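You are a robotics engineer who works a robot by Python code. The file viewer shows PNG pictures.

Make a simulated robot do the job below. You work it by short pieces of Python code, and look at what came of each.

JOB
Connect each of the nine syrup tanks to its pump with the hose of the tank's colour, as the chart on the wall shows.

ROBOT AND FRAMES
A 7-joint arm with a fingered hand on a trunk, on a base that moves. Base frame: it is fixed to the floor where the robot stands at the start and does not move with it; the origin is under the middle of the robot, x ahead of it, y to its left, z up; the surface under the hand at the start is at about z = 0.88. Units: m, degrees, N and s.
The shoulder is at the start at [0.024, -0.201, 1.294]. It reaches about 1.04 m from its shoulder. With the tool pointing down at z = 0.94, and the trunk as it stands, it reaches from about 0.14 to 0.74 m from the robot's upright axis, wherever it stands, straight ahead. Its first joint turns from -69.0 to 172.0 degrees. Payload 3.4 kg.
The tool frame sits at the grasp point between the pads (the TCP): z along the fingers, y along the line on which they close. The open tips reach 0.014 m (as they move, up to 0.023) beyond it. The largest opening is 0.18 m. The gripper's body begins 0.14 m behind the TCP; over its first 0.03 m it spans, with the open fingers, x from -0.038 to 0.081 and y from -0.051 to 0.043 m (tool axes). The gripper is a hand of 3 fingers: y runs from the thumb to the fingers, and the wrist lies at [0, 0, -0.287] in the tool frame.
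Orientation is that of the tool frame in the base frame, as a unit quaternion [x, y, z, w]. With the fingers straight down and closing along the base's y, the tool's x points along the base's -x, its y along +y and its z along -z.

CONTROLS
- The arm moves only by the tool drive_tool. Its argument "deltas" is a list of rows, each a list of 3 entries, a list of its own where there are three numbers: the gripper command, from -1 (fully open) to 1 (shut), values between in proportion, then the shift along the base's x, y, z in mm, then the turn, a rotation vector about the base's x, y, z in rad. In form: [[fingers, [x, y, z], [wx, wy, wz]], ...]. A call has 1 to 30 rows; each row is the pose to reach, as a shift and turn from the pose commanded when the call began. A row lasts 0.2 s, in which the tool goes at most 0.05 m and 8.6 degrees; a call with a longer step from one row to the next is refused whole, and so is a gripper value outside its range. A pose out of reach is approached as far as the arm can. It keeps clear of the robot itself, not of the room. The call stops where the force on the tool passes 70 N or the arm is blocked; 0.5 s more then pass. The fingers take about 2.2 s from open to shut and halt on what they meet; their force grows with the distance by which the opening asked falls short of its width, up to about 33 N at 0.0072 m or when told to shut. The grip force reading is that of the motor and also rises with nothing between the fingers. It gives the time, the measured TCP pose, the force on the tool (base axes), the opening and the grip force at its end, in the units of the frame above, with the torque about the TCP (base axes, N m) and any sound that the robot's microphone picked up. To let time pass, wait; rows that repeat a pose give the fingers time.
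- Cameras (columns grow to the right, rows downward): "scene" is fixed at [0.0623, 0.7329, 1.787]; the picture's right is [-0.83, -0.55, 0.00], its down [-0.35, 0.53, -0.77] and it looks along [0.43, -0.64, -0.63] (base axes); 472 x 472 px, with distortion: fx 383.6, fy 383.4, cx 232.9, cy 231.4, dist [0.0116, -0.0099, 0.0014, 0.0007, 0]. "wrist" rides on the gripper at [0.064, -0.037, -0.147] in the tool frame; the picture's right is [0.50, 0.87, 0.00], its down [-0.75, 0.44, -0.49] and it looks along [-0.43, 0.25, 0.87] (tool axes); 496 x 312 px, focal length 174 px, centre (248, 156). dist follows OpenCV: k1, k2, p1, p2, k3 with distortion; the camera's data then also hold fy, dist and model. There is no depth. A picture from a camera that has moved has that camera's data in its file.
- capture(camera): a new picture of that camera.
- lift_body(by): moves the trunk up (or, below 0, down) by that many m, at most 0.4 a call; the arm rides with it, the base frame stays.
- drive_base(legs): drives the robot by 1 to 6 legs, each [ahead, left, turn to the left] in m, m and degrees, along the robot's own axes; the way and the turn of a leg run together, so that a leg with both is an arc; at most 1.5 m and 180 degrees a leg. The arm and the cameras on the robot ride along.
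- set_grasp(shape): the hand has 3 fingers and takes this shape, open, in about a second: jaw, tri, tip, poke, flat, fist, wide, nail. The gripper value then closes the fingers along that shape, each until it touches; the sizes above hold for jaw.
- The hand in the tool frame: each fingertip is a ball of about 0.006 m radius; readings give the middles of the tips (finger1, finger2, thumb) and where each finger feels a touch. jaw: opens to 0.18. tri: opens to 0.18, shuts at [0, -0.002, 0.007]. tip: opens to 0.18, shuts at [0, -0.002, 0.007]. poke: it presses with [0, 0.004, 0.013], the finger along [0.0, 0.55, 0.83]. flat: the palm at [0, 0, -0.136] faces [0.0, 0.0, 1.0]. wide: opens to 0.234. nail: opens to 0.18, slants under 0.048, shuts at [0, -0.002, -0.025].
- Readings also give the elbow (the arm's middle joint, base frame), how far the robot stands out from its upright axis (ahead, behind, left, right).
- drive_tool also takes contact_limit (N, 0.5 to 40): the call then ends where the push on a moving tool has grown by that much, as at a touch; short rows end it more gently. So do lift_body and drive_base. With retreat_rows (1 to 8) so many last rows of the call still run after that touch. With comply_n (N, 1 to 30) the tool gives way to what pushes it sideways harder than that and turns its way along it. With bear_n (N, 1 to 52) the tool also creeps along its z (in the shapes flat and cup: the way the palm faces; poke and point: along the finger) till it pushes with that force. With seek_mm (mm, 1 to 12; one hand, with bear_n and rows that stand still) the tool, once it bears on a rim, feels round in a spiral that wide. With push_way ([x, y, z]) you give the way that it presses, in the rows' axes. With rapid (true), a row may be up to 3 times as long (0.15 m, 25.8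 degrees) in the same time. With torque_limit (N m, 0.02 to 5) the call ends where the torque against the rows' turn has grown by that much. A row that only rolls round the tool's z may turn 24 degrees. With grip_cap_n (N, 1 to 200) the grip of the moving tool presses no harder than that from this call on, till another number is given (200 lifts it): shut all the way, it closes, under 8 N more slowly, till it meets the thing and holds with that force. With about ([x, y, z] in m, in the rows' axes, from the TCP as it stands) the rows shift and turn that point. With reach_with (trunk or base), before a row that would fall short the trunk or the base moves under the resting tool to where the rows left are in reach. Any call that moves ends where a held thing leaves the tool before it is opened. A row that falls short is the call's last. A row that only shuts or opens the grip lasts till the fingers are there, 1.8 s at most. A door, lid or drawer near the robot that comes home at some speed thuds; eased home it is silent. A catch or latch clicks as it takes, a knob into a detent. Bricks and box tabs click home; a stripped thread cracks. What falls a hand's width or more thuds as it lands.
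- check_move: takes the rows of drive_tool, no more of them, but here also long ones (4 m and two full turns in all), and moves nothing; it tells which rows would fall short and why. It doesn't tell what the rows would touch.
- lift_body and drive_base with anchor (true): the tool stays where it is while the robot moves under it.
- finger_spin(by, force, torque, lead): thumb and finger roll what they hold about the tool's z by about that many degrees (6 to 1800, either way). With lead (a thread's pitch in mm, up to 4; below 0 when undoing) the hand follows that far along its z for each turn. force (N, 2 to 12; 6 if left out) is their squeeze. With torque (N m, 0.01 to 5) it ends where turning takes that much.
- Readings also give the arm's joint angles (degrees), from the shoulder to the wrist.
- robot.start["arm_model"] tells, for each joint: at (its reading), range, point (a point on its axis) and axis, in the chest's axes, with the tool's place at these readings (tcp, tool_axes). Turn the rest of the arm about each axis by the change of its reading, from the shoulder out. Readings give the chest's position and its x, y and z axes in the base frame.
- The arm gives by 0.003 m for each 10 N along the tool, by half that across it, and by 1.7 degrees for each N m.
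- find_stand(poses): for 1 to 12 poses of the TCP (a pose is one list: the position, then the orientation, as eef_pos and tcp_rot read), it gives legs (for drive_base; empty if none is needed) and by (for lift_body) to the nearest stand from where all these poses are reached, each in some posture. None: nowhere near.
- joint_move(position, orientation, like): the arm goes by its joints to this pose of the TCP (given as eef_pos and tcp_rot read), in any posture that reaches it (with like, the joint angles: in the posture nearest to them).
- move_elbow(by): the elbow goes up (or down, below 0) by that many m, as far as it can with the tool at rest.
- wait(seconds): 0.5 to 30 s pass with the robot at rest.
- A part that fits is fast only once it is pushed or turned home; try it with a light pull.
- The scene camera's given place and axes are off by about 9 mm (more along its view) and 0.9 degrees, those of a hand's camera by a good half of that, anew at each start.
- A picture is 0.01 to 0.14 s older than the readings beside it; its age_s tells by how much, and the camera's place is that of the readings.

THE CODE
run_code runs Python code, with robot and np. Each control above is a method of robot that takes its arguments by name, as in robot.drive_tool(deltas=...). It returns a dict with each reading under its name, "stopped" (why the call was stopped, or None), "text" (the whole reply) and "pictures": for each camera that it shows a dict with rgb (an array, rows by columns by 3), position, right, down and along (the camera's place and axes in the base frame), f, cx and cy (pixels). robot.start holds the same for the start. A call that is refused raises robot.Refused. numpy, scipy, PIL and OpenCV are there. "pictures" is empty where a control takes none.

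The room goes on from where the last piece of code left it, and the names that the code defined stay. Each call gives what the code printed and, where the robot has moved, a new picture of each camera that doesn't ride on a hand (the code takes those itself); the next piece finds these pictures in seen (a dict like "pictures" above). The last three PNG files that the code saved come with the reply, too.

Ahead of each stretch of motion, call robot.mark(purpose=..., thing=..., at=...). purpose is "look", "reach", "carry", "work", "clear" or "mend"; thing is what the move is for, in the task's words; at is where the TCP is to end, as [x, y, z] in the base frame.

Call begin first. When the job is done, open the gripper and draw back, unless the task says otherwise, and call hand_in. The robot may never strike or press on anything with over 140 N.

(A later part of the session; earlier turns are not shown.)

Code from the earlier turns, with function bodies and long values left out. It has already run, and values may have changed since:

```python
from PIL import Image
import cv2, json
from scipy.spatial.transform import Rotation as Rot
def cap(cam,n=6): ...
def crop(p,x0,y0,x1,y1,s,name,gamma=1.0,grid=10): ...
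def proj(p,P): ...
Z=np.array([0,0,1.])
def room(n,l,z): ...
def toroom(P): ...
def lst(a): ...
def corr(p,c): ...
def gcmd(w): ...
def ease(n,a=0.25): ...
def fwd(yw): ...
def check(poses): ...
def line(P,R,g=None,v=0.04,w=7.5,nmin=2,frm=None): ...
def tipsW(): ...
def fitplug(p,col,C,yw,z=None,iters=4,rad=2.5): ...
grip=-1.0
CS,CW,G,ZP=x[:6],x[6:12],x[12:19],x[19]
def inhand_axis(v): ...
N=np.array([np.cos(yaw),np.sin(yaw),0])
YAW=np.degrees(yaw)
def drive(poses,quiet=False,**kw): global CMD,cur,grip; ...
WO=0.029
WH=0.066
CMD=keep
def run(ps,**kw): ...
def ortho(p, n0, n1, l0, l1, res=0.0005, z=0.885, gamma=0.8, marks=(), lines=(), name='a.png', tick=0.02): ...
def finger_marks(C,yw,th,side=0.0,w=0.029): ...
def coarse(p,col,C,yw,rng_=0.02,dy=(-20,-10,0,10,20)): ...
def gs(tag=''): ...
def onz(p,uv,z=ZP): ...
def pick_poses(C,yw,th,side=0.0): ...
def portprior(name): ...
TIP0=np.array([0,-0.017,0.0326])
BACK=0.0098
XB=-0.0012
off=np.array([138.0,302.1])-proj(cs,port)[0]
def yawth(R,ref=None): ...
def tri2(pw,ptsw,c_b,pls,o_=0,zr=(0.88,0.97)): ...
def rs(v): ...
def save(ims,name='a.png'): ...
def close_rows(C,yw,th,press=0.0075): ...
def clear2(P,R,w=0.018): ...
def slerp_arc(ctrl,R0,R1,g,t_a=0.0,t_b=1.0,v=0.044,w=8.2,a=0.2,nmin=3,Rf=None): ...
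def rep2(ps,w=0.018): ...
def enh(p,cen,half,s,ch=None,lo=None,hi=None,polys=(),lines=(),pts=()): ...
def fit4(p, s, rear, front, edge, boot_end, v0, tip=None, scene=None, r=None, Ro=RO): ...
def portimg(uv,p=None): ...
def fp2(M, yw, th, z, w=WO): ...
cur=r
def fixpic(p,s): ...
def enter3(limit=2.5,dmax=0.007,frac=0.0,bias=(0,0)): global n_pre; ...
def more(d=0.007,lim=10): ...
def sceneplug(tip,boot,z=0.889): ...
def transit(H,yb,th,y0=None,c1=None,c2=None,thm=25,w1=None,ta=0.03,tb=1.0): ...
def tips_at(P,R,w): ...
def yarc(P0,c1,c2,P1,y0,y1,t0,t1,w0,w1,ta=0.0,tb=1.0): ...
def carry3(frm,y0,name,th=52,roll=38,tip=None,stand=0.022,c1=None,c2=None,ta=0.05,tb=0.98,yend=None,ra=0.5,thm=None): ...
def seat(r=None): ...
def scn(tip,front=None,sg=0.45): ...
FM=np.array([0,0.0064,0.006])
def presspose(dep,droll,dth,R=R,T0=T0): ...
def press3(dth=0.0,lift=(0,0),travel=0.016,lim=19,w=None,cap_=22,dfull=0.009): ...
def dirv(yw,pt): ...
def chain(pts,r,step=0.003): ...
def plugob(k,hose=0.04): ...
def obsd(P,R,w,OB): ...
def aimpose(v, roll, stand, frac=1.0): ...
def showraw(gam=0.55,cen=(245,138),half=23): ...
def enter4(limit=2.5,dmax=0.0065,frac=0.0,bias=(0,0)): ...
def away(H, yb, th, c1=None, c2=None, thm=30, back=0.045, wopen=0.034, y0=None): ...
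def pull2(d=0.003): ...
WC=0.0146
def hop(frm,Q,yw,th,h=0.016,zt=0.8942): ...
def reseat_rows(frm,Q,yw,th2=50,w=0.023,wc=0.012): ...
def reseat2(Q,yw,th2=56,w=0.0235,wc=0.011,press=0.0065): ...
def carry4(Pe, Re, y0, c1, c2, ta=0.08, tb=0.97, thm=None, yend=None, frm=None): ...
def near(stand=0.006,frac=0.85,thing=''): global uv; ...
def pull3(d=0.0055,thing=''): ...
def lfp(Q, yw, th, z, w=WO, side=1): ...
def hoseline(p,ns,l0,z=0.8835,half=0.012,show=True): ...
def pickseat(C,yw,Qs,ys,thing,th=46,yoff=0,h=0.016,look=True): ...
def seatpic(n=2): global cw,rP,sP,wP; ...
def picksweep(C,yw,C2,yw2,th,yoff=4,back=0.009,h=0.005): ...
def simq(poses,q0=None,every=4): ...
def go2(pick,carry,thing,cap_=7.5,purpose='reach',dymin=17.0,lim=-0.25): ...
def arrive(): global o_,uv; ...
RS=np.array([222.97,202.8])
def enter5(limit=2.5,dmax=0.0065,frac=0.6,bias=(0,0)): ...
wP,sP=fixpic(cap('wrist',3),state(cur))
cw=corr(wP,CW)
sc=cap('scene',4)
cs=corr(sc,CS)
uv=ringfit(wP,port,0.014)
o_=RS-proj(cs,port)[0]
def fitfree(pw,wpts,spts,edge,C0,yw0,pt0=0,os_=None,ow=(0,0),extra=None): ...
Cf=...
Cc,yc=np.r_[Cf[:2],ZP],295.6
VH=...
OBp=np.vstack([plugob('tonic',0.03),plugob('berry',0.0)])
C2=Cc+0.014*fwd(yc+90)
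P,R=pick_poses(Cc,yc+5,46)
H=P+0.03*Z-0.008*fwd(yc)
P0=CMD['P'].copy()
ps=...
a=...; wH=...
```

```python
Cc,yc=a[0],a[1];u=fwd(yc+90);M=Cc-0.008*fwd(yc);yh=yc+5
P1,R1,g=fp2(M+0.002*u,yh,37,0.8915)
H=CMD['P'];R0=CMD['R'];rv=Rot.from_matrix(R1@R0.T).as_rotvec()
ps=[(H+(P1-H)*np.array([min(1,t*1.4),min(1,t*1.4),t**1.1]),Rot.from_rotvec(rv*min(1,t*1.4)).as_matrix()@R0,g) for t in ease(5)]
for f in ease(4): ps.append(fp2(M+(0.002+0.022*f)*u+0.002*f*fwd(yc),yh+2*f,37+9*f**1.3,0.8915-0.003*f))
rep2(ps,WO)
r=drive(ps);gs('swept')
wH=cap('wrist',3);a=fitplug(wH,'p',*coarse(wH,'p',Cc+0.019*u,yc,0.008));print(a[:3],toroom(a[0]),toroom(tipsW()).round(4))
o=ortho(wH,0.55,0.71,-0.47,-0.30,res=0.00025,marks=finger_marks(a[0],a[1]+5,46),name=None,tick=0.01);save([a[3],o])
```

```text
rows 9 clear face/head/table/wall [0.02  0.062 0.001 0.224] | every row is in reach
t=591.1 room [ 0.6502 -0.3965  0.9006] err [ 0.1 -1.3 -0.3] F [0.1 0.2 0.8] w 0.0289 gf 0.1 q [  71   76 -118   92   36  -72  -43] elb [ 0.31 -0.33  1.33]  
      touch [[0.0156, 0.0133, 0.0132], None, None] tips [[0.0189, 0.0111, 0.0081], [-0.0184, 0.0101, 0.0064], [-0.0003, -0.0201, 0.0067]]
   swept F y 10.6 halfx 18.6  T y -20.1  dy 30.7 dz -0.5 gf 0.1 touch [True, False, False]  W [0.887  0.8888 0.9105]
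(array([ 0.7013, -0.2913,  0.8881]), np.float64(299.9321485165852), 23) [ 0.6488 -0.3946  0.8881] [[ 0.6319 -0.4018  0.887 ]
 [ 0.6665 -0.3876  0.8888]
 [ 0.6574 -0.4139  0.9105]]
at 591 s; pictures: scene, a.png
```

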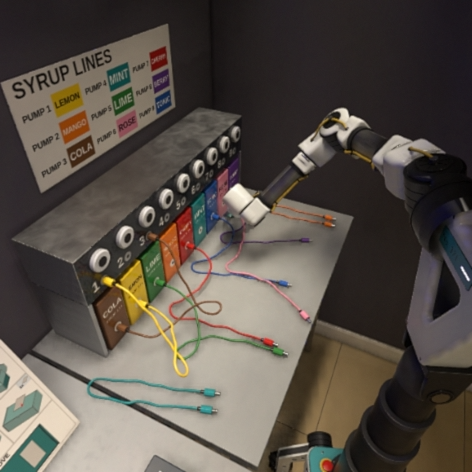

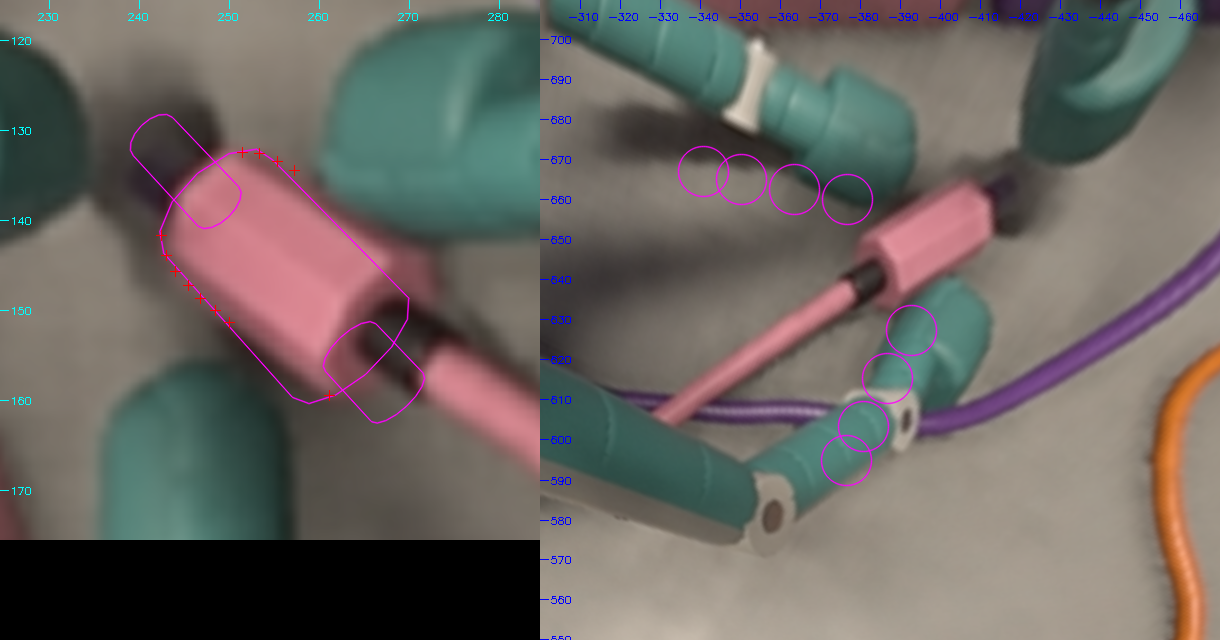

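```python
cw=corr(wH,CW);q=dict(wH);q['rgb']=255*(wH['rgb']/255)**0.55
save([enh(q,(256,146),24,19)],'b.png')
Cf,df=fitfree(wH,{-0.0204:(272.8,156.1),0.0259:(240.1,133.8)},{},[(242.8,143.3),(250,151.6),(258.9,159.4),(251.7,132.4),(257.3,134.4),(272.8,144.6)],room(0.649,-0.397,0.889),312,-3,o_,extra=lambda C,d:[(C[2]-0.0124*abs(d[2])-0.008-0.88)/0.0004])
```

```text
C [ 0.6465 -0.3937  0.8889] yaw 309.3 pitch 3.2 d [ 0.508 -0.859  0.056] sd [0.5 0.4 0.5 1.1 1.8] 
res [ 0.   1.  -0.1 -0.6  0.4  1.5  3.3  0.4  2.1  2.5  0.4] 
tip [ 0.6597 -0.416   0.8903]
at 591 s; pictures: b.png, a.png
```

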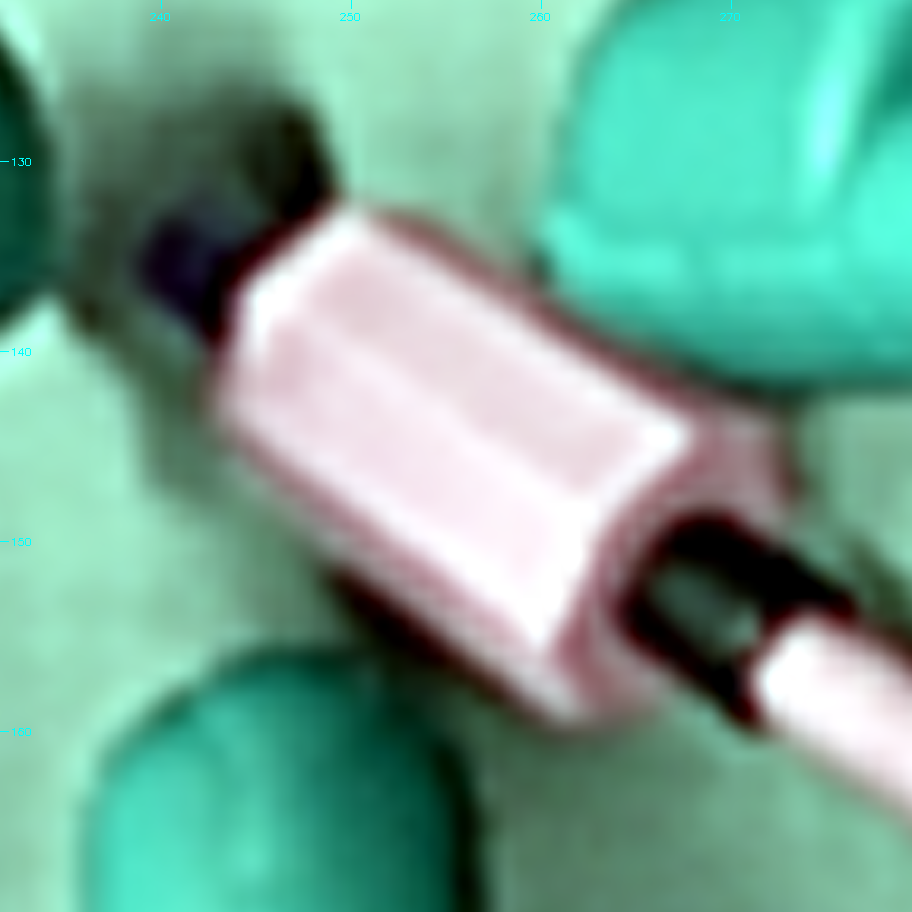

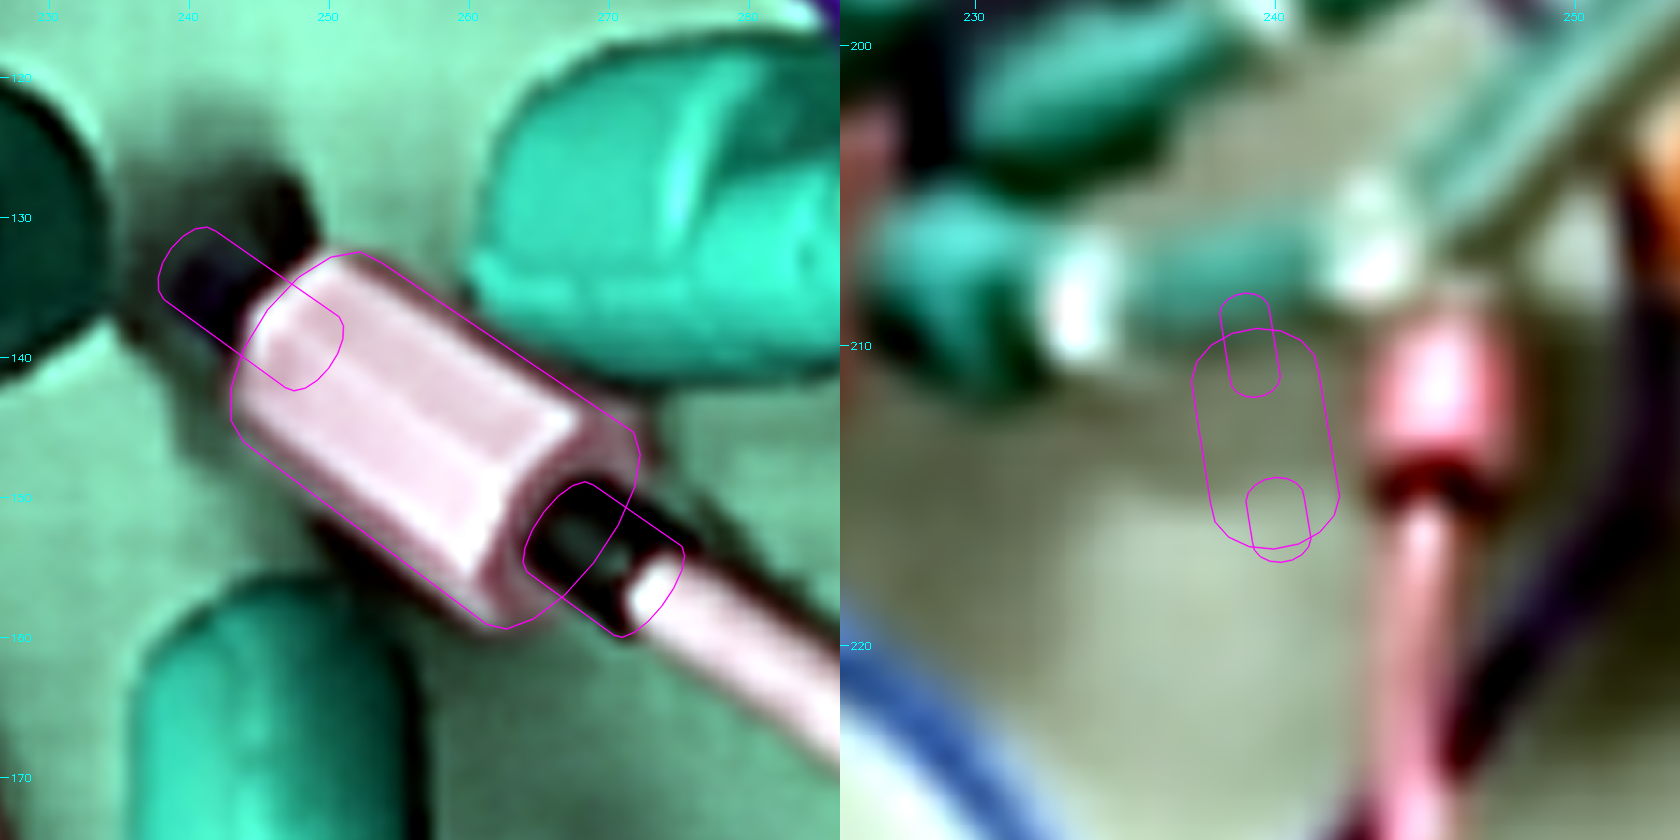

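```python
Cc,yc=np.r_[Cf[:2],ZP],309.3;u=fwd(yc+90);port=portprior('rose')
C2=Cc+0.003*u;yo=3;th=45.5
Ce=C2-0.0085*fwd(yc)+BACK*fwd(yc+yo);P,R=pick_poses(Ce,yc+yo,th)
app=line(P+0.0015*Z,R,gcmd(WO),v=0.006,w=4);clo=close_rows(Ce,yc+yo,th);frm=dict(P=clo[-1][0],R=clo[-1][1],g=clo[-1][2])
v=np.array([0,-0.0005,0.0135,47,5,-80.]);Pe,Re=aimpose(v,0,0.016)
car=carry4(Pe,Re,yc+yo,room(-0.008,0.005,0.05),room(-0.03,-0.005,0.005),frm=frm,ta=0.12)
rep2(app+clo+car);print(len(car),[round(float(((P+R@TIP0)@N)),3) for P,R,g in car],min(obsd(P,R,0.018,OBp) for P,R,g in car))
if 'every row' in check(app+clo+car):
    ok=go2(app+clo,car,'pink (rose) hose plug to the rose tank',purpose='mend',dymin=17.8,lim=-0.45)
    if ok: arrive()
```

```text
rows 22 clear face/head/table/wall [ 0.024  0.074 -0.005  0.193] | every row is in reach
11 [0.664, 0.662, 0.663, 0.663, 0.664, 0.666, 0.668, 0.672, 0.677, 0.684, 0.686] 0.004810920175396303
t=593.9 room [ 0.6448 -0.3853  0.8941] err [-0.6  0.5  1.9] F [-0.6 -0.   4.5] w 0.0224 gf 7.8 q [  69   80 -119   97   25  -65  -46] elb [ 0.29 -0.35  1.34]  
      touch [[0.0079, 0.0051, 0.0051], [-0.0083, 0.0055, 0.0053], [-0.0001, -0.0106, 0.0092]] tips [[0.0128, 0.005, 0.0046], [-0.0132, 0.0051, 0.0048], [-0.0004, -0.0138, 0.0058]]
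   closed F y 5.1 halfx 13.0  T y -13.8  dy 18.9 dz 1.1 gf 7.8 touch [True, True, True]  W [0.8873 0.8871 0.9   ]
contact z [-1.1 -1.5  7.3]
t=597.6 room [ 0.6501 -0.3661  0.9491] err [-1.1 -0.8 -0.1] F [ 0.1 -0.5 -0.3] w 0.0173 gf 7.6 q [  95  105 -137   88  -38    1  -53] elb [ 0.14 -0.41  1.35]  
      touch [[0.0079, 0.0053, 0.007], [-0.0093, 0.0047, 0.0061], [0.0005, -0.0047, 0.0079]] tips [[0.0127, 0.0048, 0.0056], [-0.012, 0.0053, 0.0054], [0.0, -0.0081, 0.004]]
   carried F y 5.0 halfx 12.3  T y -8.1  dy 13.1 dz -1.5 gf 7.6 touch [True, True, True]  W [0.9417 0.9416 0.9523]
ring px [227.13 113.46] shift [ 0.22 -0.88] n 68 rms 0.13
wrist x0,y0 222 115 s19 | scene x0,y0 214 191 s36 offset 874
at 598 s; pictures: scene, p.png, a.png, b.png
```

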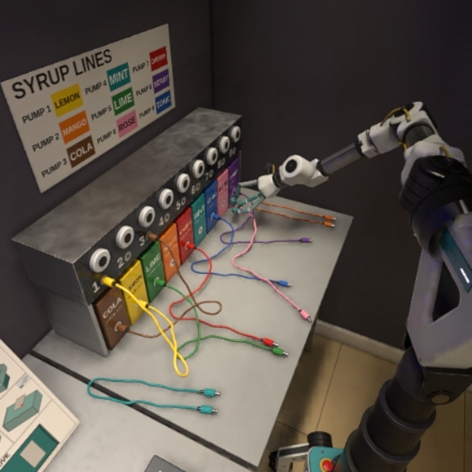

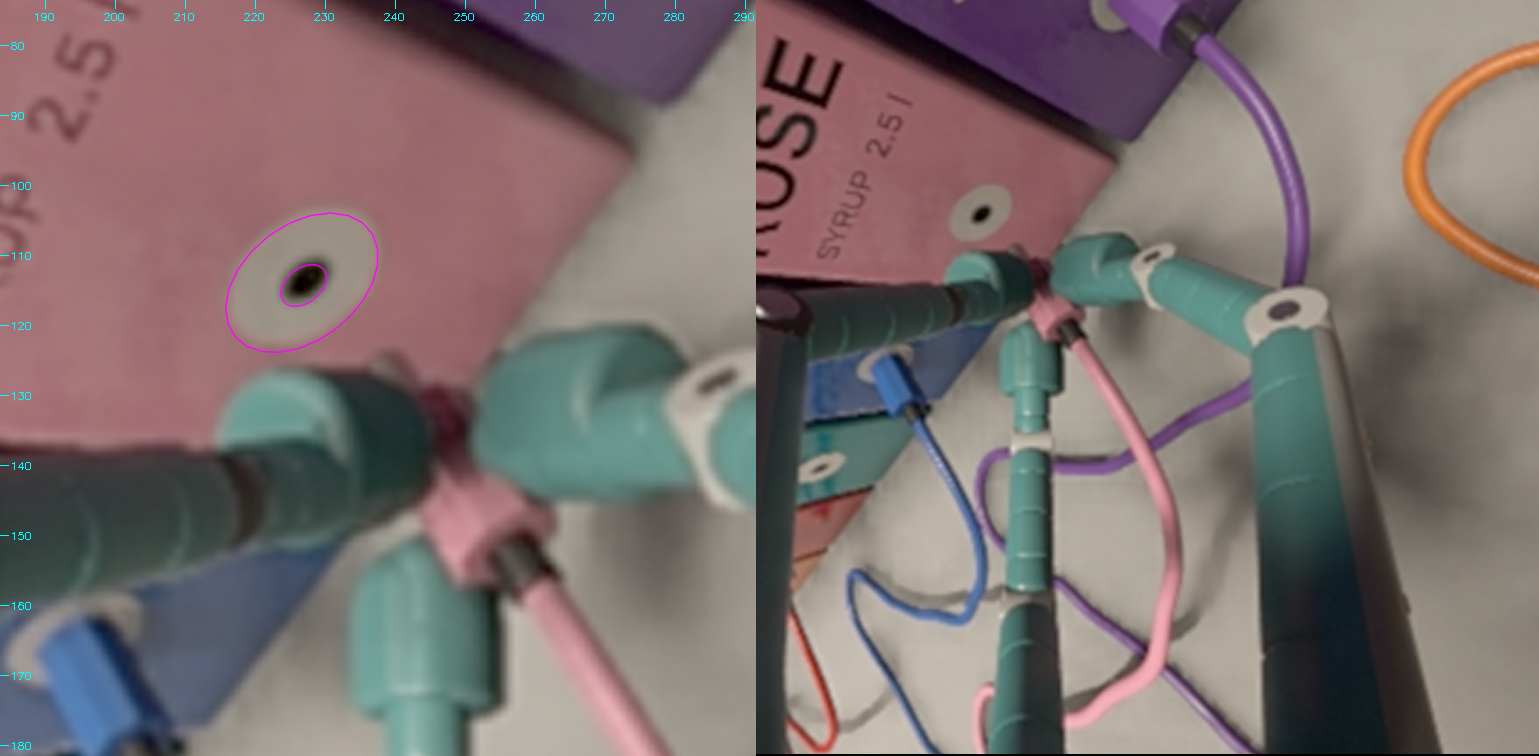

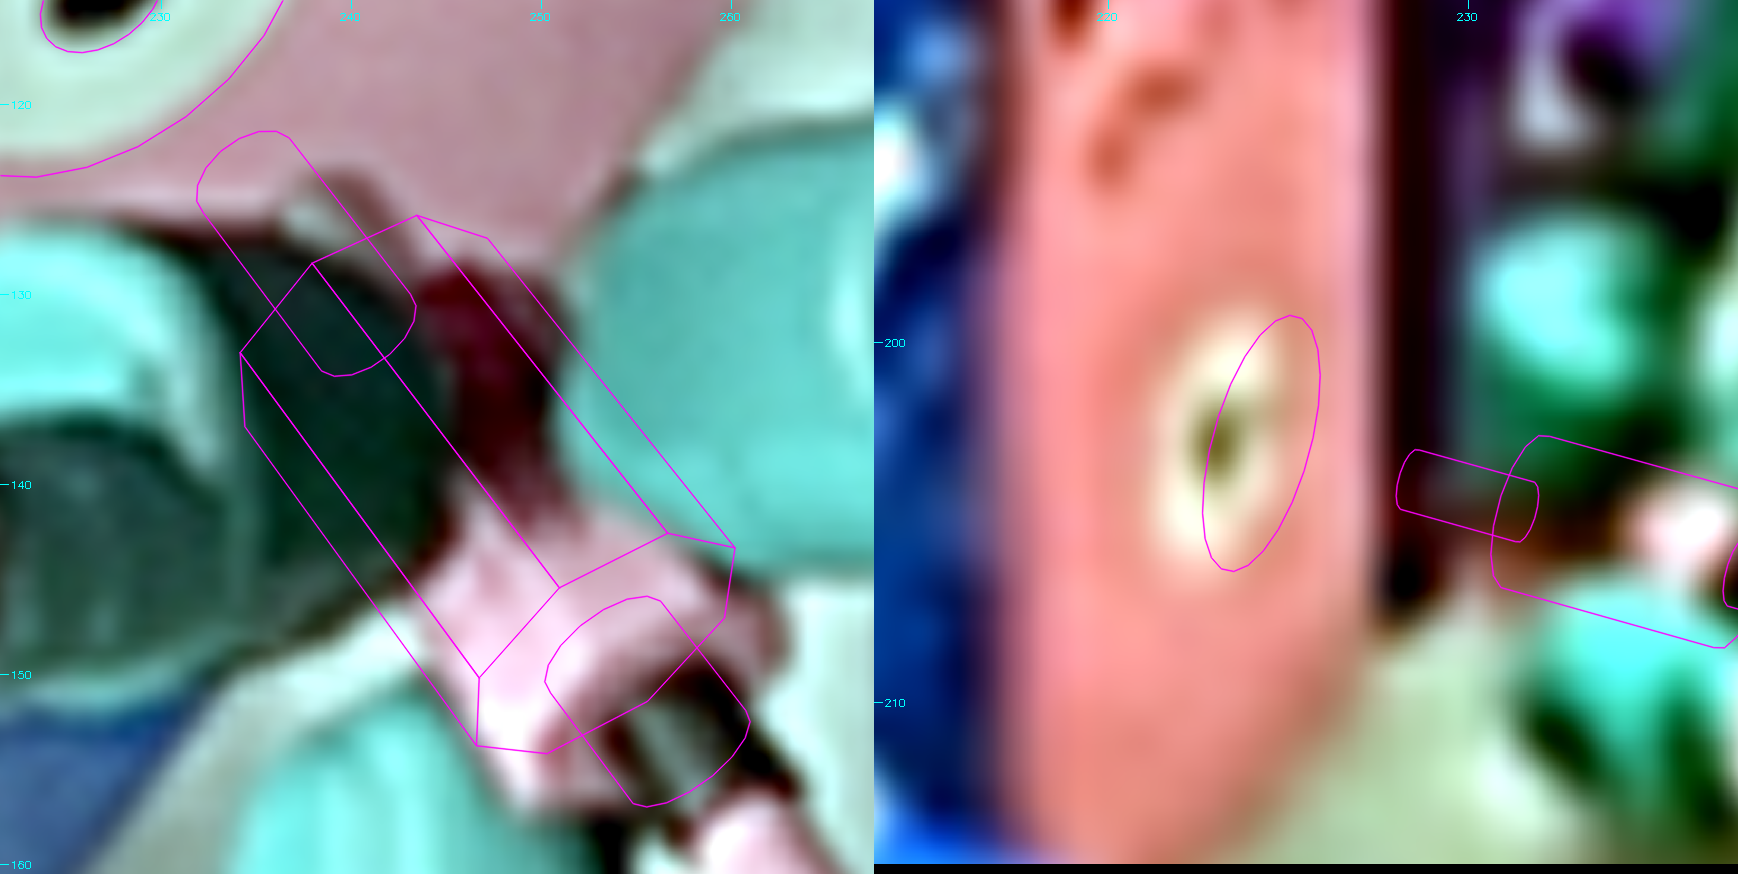

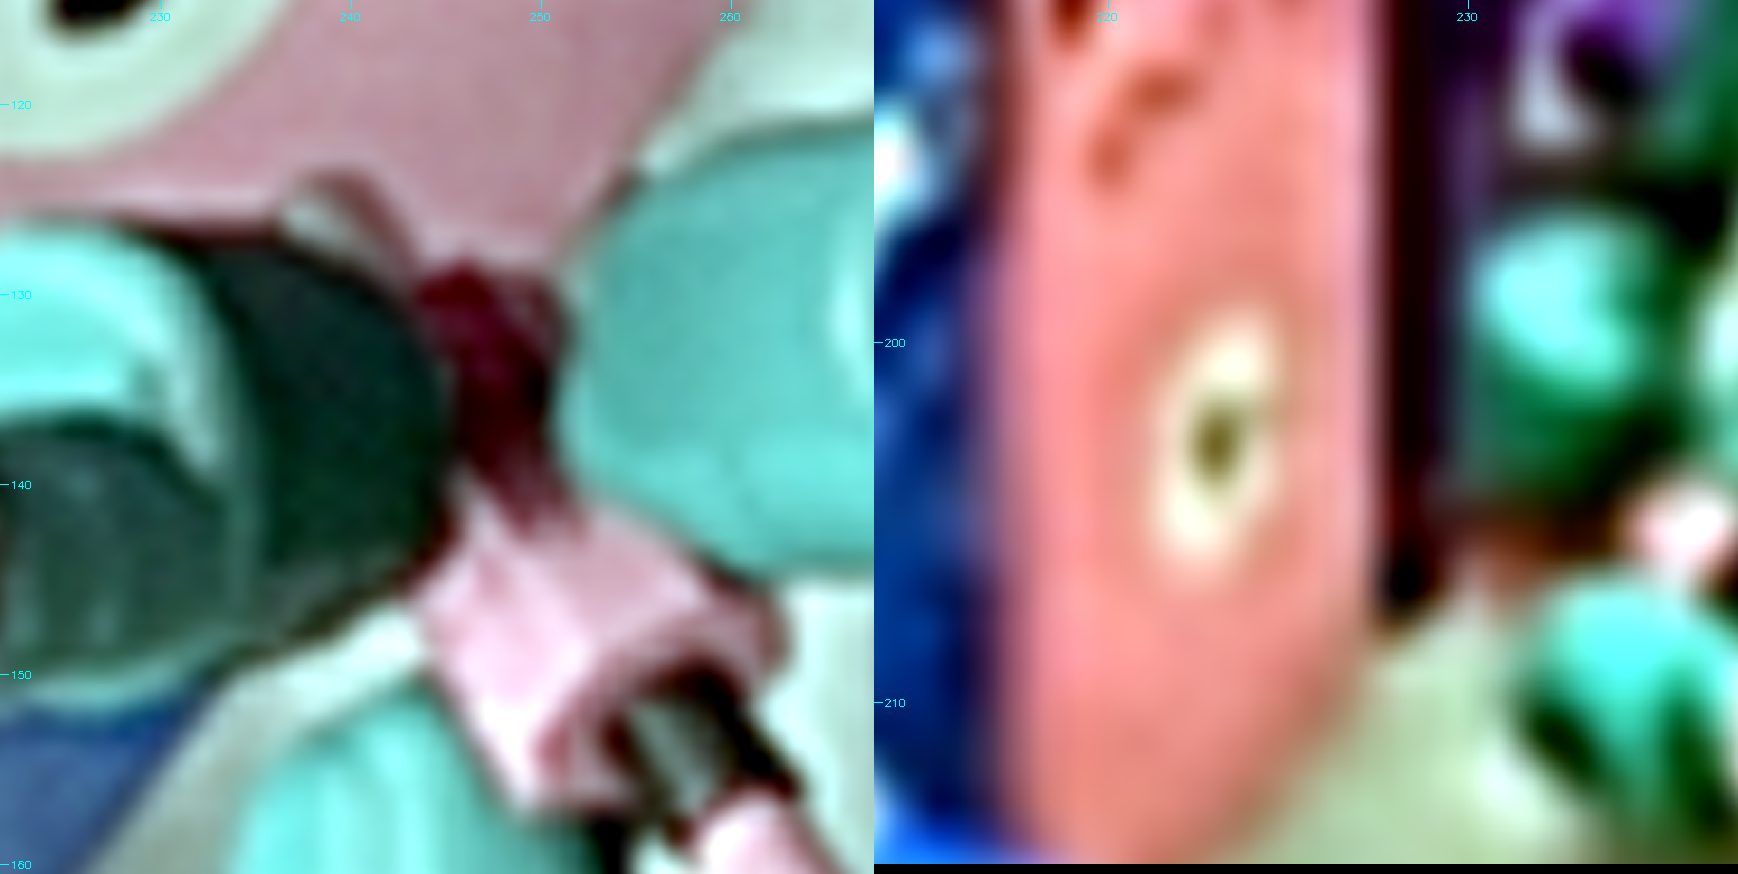

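```python
p0=port.copy();port=portimg(uv);o_=RS-proj(cs,port)[0]
v=fit4(wP,sP,{0:(248.6,156.9),1:(249.9,153.7),2:(253.3,149.5),3:(259.1,146.3),4:(262.6,146.5)},{3:(246.0,128.1),4:(250.2,129.2)},[(243.3,146.1)],(260.4,157.2),[0,0,0.012,50,7],tip=(238.3,125.8))
ns=np.arange(0.48,0.575,0.01);hl=hoseline(wP,ns,-0.272+(ns-0.52)*0.52,half=0.014)
ortho(wP,0.42,0.64,-0.40,-0.16,res=0.0003,z=0.8835,tick=0.02);
```

```text
v [ -0.0001   0.0034   0.0116  48.1026   7.0356 -84.8992] sd [0.5 0.3 1.2 1.  0.7 2.1] 
res [ 1.9 -0.2 -1.4  0.1 -0.4 -0.6 -0.3 -0.5  0.8 -0.4  0.8  0.8  0.6 -0.2 -1.7  0.1  0.7 -0.5 -0.7 -0.   0.8  0.3 -0.5]
along [-4.  -7.5  1.8] above [ 3.   2.7 13.6] side [ 12.2 -12.2  -1.3] tip px [238.1 125.6] dir [ 0.999 -0.033 -0.016] tip rel [-21.1  -0.6  -2.3]
[[ 0.48   -0.2929  0.0279  0.2212]
 [ 0.49   -0.2877  0.0279  0.1282]
 [ 0.5    -0.2858  0.0057  0.1595]
 [ 0.51   -0.2818  0.0063  0.1473]
 [ 0.52   -0.2787  0.0057  0.1287]
 [ 0.53   -0.2748  0.006   0.1212]
 [ 0.54   -0.2687  0.0072  0.1238]
 [ 0.55   -0.2635  0.0066  0.1585]
 [ 0.56   -0.2568  0.0066  0.1649]
 [ 0.57   -0.2516  0.0066  0.1249]]
at 598 s; pictures: a.png
```

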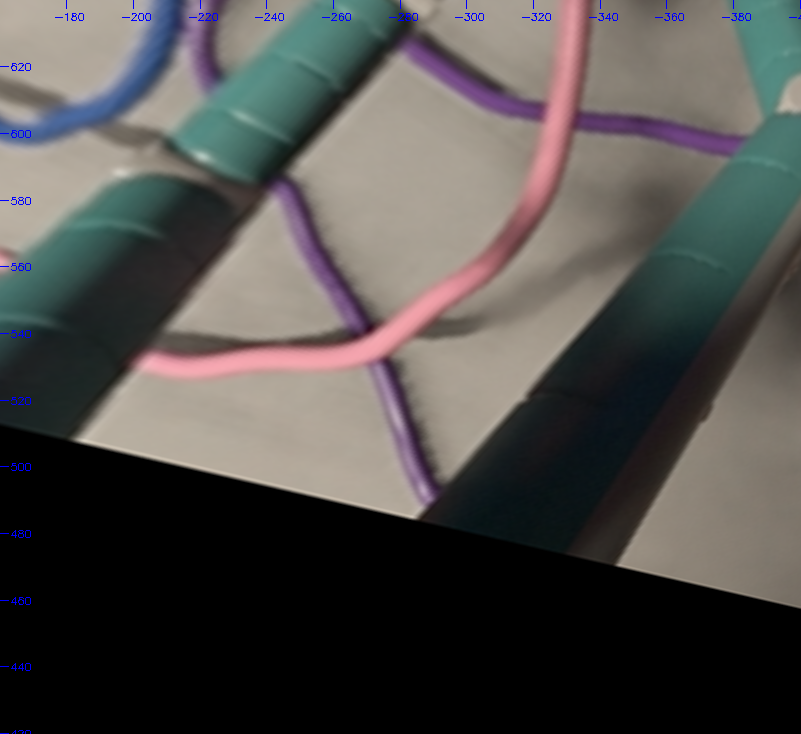

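```python
def plugpose(v,C,d,roll=0):
    Ct,dt=inhand_axis(v);up=np.cross([1,0,0],dt);up*=-np.sign(up[1])/np.linalg.norm(up)
    U=Z-d*d[2];U/=np.linalg.norm(U);U=Rot.from_rotvec(d*np.radians(roll)).apply(U)
    R=np.stack([d,U,np.cross(d,U)],1)@np.stack([dt,up,np.cross(dt,up)],1).T
    return C-R@Ct,R
Cs=room(0.549,-0.2636,0.8975);ys=360+YAW+30
P1,R1=plugpose(v,Cs,fwd(ys));P0=CMD['P'].copy()
ps=slerp_arc([P0,P0+room(-0.05,0.0,0.0),P1+room(-0.01,-0.025,0.03),P1],CMD['R'],R1,grip,0.05,0.9,v=0.04,w=7.5)
rep2(ps)
if 'every row' in check(ps):
    robot.mark(purpose='mend',thing='pink (rose) plug, rested on a hose to deepen the grip',at=lst(P1))
    r=drive(ps+ps[-1:]);gs('over');seatpic(1)
```

```text
rows 7 clear face/head/table/wall [0.039 0.12  0.01  0.193] | every row is in reach
t=600.0 room [ 0.6506 -0.3641  0.9497] err [-0.3  0.9  0.5] F [-0.1 -0.5  0.3] w 0.0146 gf 0.0 q [  95  106 -137   88  -38    1  -53] elb [ 0.14 -0.41  1.35] STOP stopped in row 2: the held thing left the tool; the commanded pose is now t 
   over F y 7.6 halfx 12.4  T y -13.8  dy 21.4 dz -0.8 gf 0.0 touch []  W [0.9397 0.9379 0.955 ]
at 600 s; pictures: scene, a.png
```

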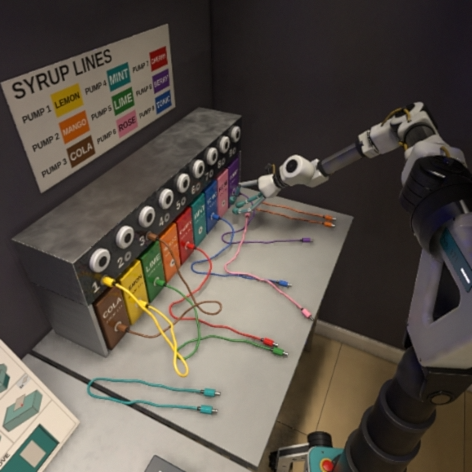

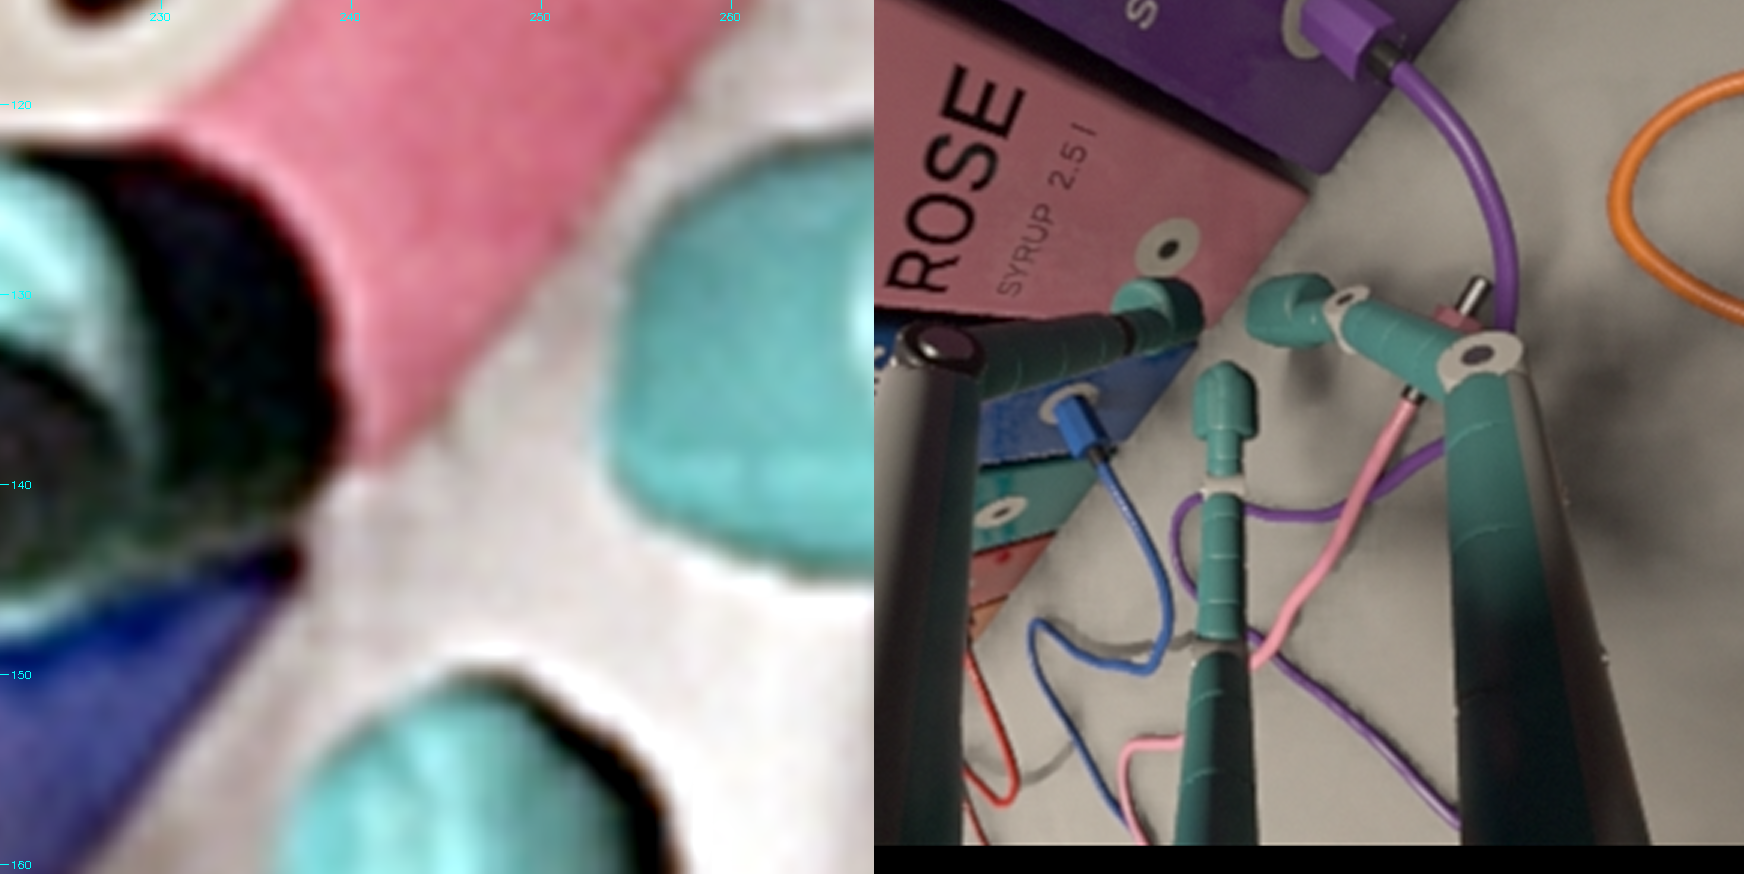

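```python
import inspect
print(BACK,WO,WH,WC,FM,XB,ZP)
wH=cap('wrist',4);sc=cap('scene',4);cs=corr(sc,CS)
Image.fromarray(cv2.resize(np.clip(sc['rgb'],0,255).astype(np.uint8),None,fx=2.4,fy=2.4,interpolation=cv2.INTER_CUBIC)).save('s.png')
Image.fromarray(cv2.resize(np.clip(wH['rgb'],0,255).astype(np.uint8),None,fx=2.6,fy=2.6,interpolation=cv2.INTER_CUBIC)).save('w.png')
```

```text
0.0098 0.029 0.066 0.0146 [0.     0.0064 0.006 ] -0.0012 0.8880907015519101
at 600 s; pictures: s.png, w.png
```

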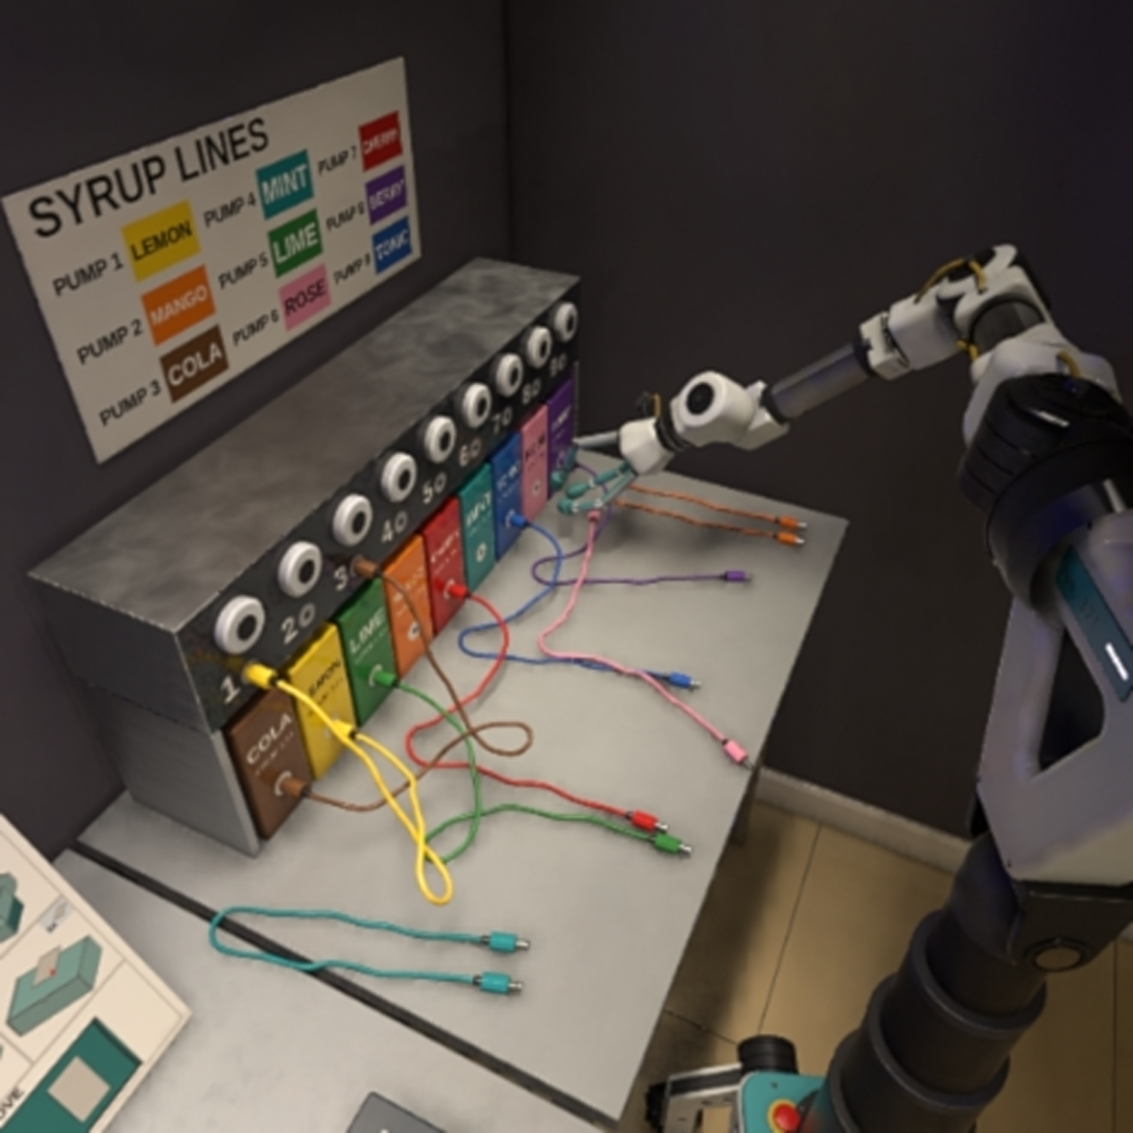

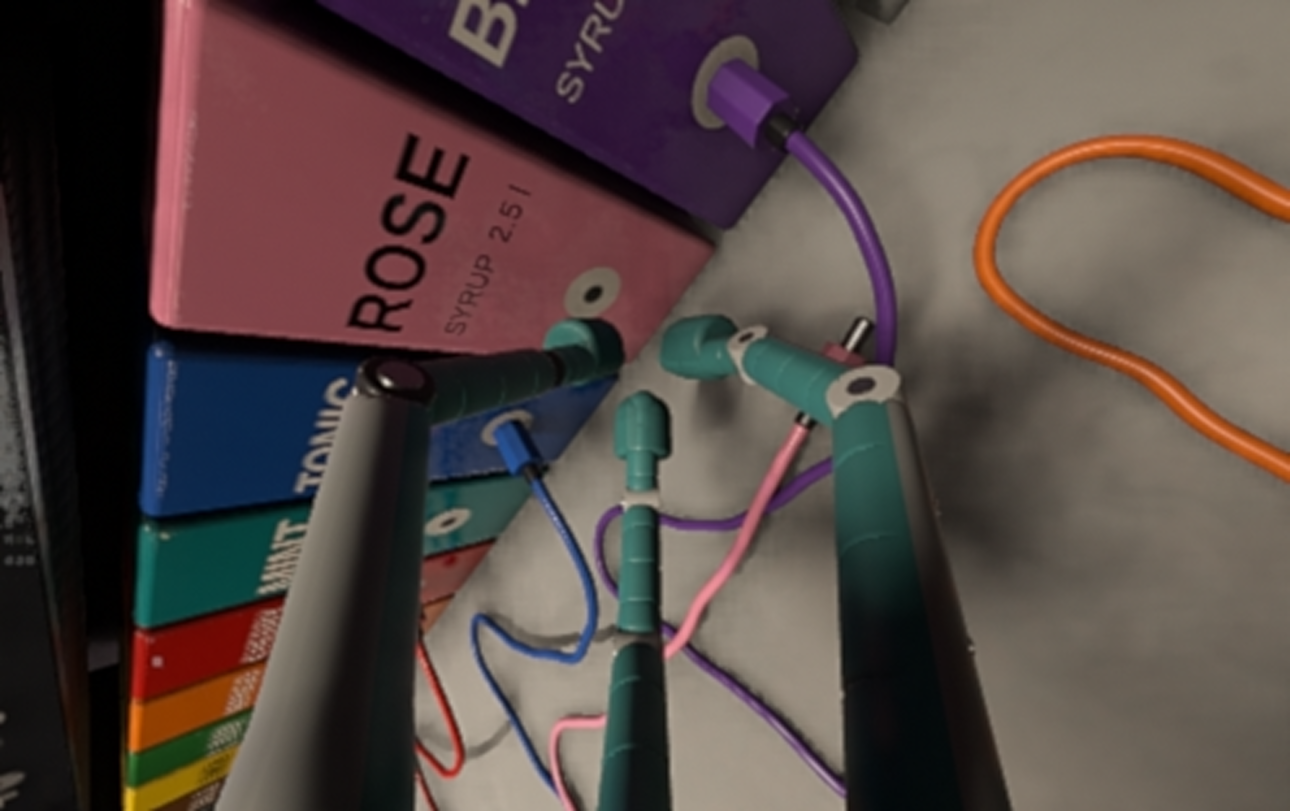

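```python
q=dict(wH);q['rgb']=255*(wH['rgb']/255)**0.6
save([enh(q,(320,145),32,14),enh(sc,(247,212),14,30)],'a.png')
o=ortho(wH,0.48,0.71,-0.52,-0.2,res=0.0004,z=0.885,name='o.png')
print(toroom(onz(wH,(331.2,123.5))),toroom(onz(wH,(308,162.3))))
print(toroom(CMD['P']),yawth(CMD['R'],370),cur['joint angles'])
```

```text
[ 0.6253 -0.4232  0.8881] [ 0.6121 -0.3786  0.8881]
[ 0.6509 -0.365   0.9492] (np.float64(374.0393570063824), np.float64(47.220679698225496)) [95.2, 105.5, -136.9, 87.8, -37.6, 1.0, -53.1]
at 600 s; pictures: a.png, o.png
```

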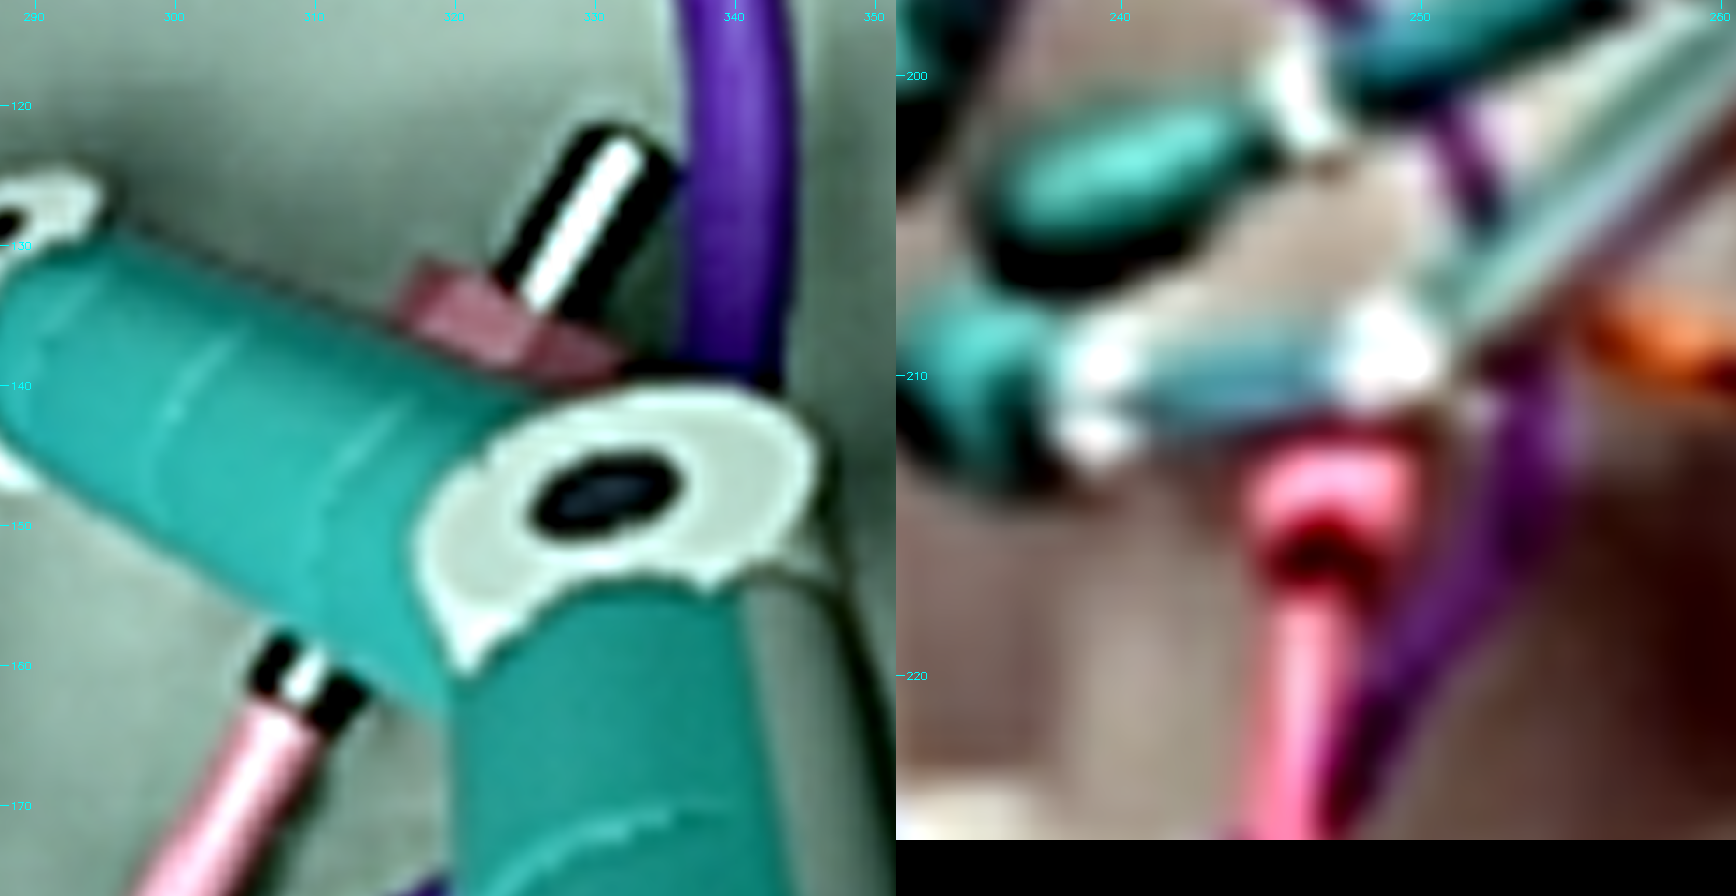

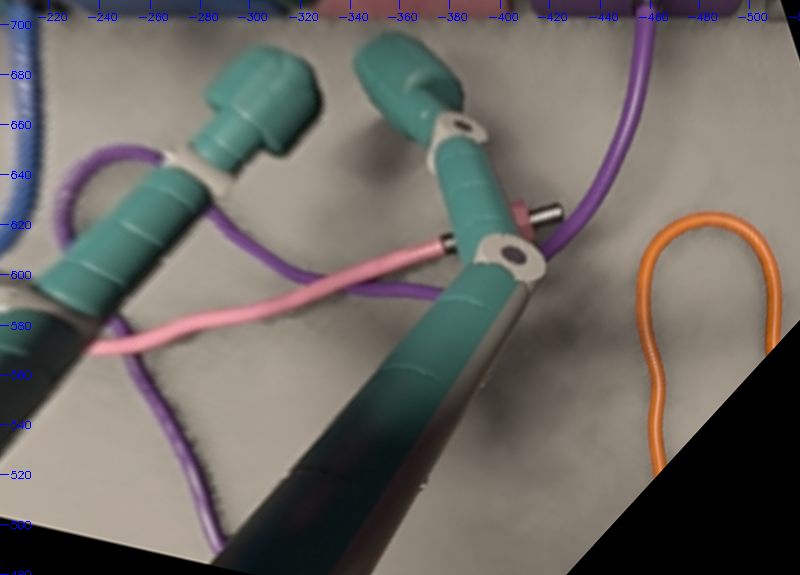

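```python
print(toroom(OBp[:,:3])[::8].round(3).tolist(),len(OBp));print(toroom(VH[:,:3])[::5].round(3).tolist() if VH.shape[0]>12 else toroom(VH[:,:3]).round(3))
wA=wH;scA=sc
cw=corr(wH,CW)
im=crop(wH,150,20,420,312,4,None,0.7)
for P in OBp[::2,:3]:
    u=proj(cw,P)[0];cv2.circle(im,(int((u[0]-150+0.5)*4),int((u[1]-20+0.5)*4)),2,(255,255,0),-1)
for P in VH[:,:3]:
    u=proj(cw,P)[0];cv2.circle(im,(int((u[0]-150+0.5)*4),int((u[1]-20+0.5)*4)),2,(0,255,0),-1)
im2=crop(sc,180,170,320,310,8,None,0.8)
for P in OBp[::2,:3]:
    u=proj(cs,P)[0]+off;cv2.circle(im2,(int((u[0]-180+0.5)*8),int((u[1]-170+0.5)*8)),2,(255,255,0),-1)
for P in VH[:,:3]:
    u=proj(cs,P)[0]+off;cv2.circle(im2,(int((u[0]-180+0.5)*8),int((u[1]-170+0.5)*8)),2,(0,255,0),-1)
save([im,im2])
```

```text
[[0.704, -0.274, 0.94], [0.681, -0.274, 0.94], [0.657, -0.274, 0.938], [0.696, -0.454, 0.94], [0.673, -0.454, 0.94]] 34
[[0.672, -0.454, 0.94], [0.658, -0.453, 0.935], [0.645, -0.451, 0.93], [0.632, -0.446, 0.925], [0.62, -0.438, 0.92], [0.611, -0.428, 0.913], [0.603, -0.417, 0.907], [0.599, -0.404, 0.901], [0.597, -0.39, 0.895], [0.598, -0.376, 0.891], [0.598, -0.361, 0.887], [0.6, -0.347, 0.885]]
at 600 s; pictures: none, as the robot has not moved
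```

View a.png

```text
The path a.png is not an absolute path, it should start with `/`. Maybe you meant /a.png?
```

```python
save([im,im2],'b.png')
```

```text
at 600 s; pictures: none, as the robot has not moved
```

```python
save([im],'a.png');save([im2],'b.png')
```

```text
at 600 s; pictures: a.png, b.png
```

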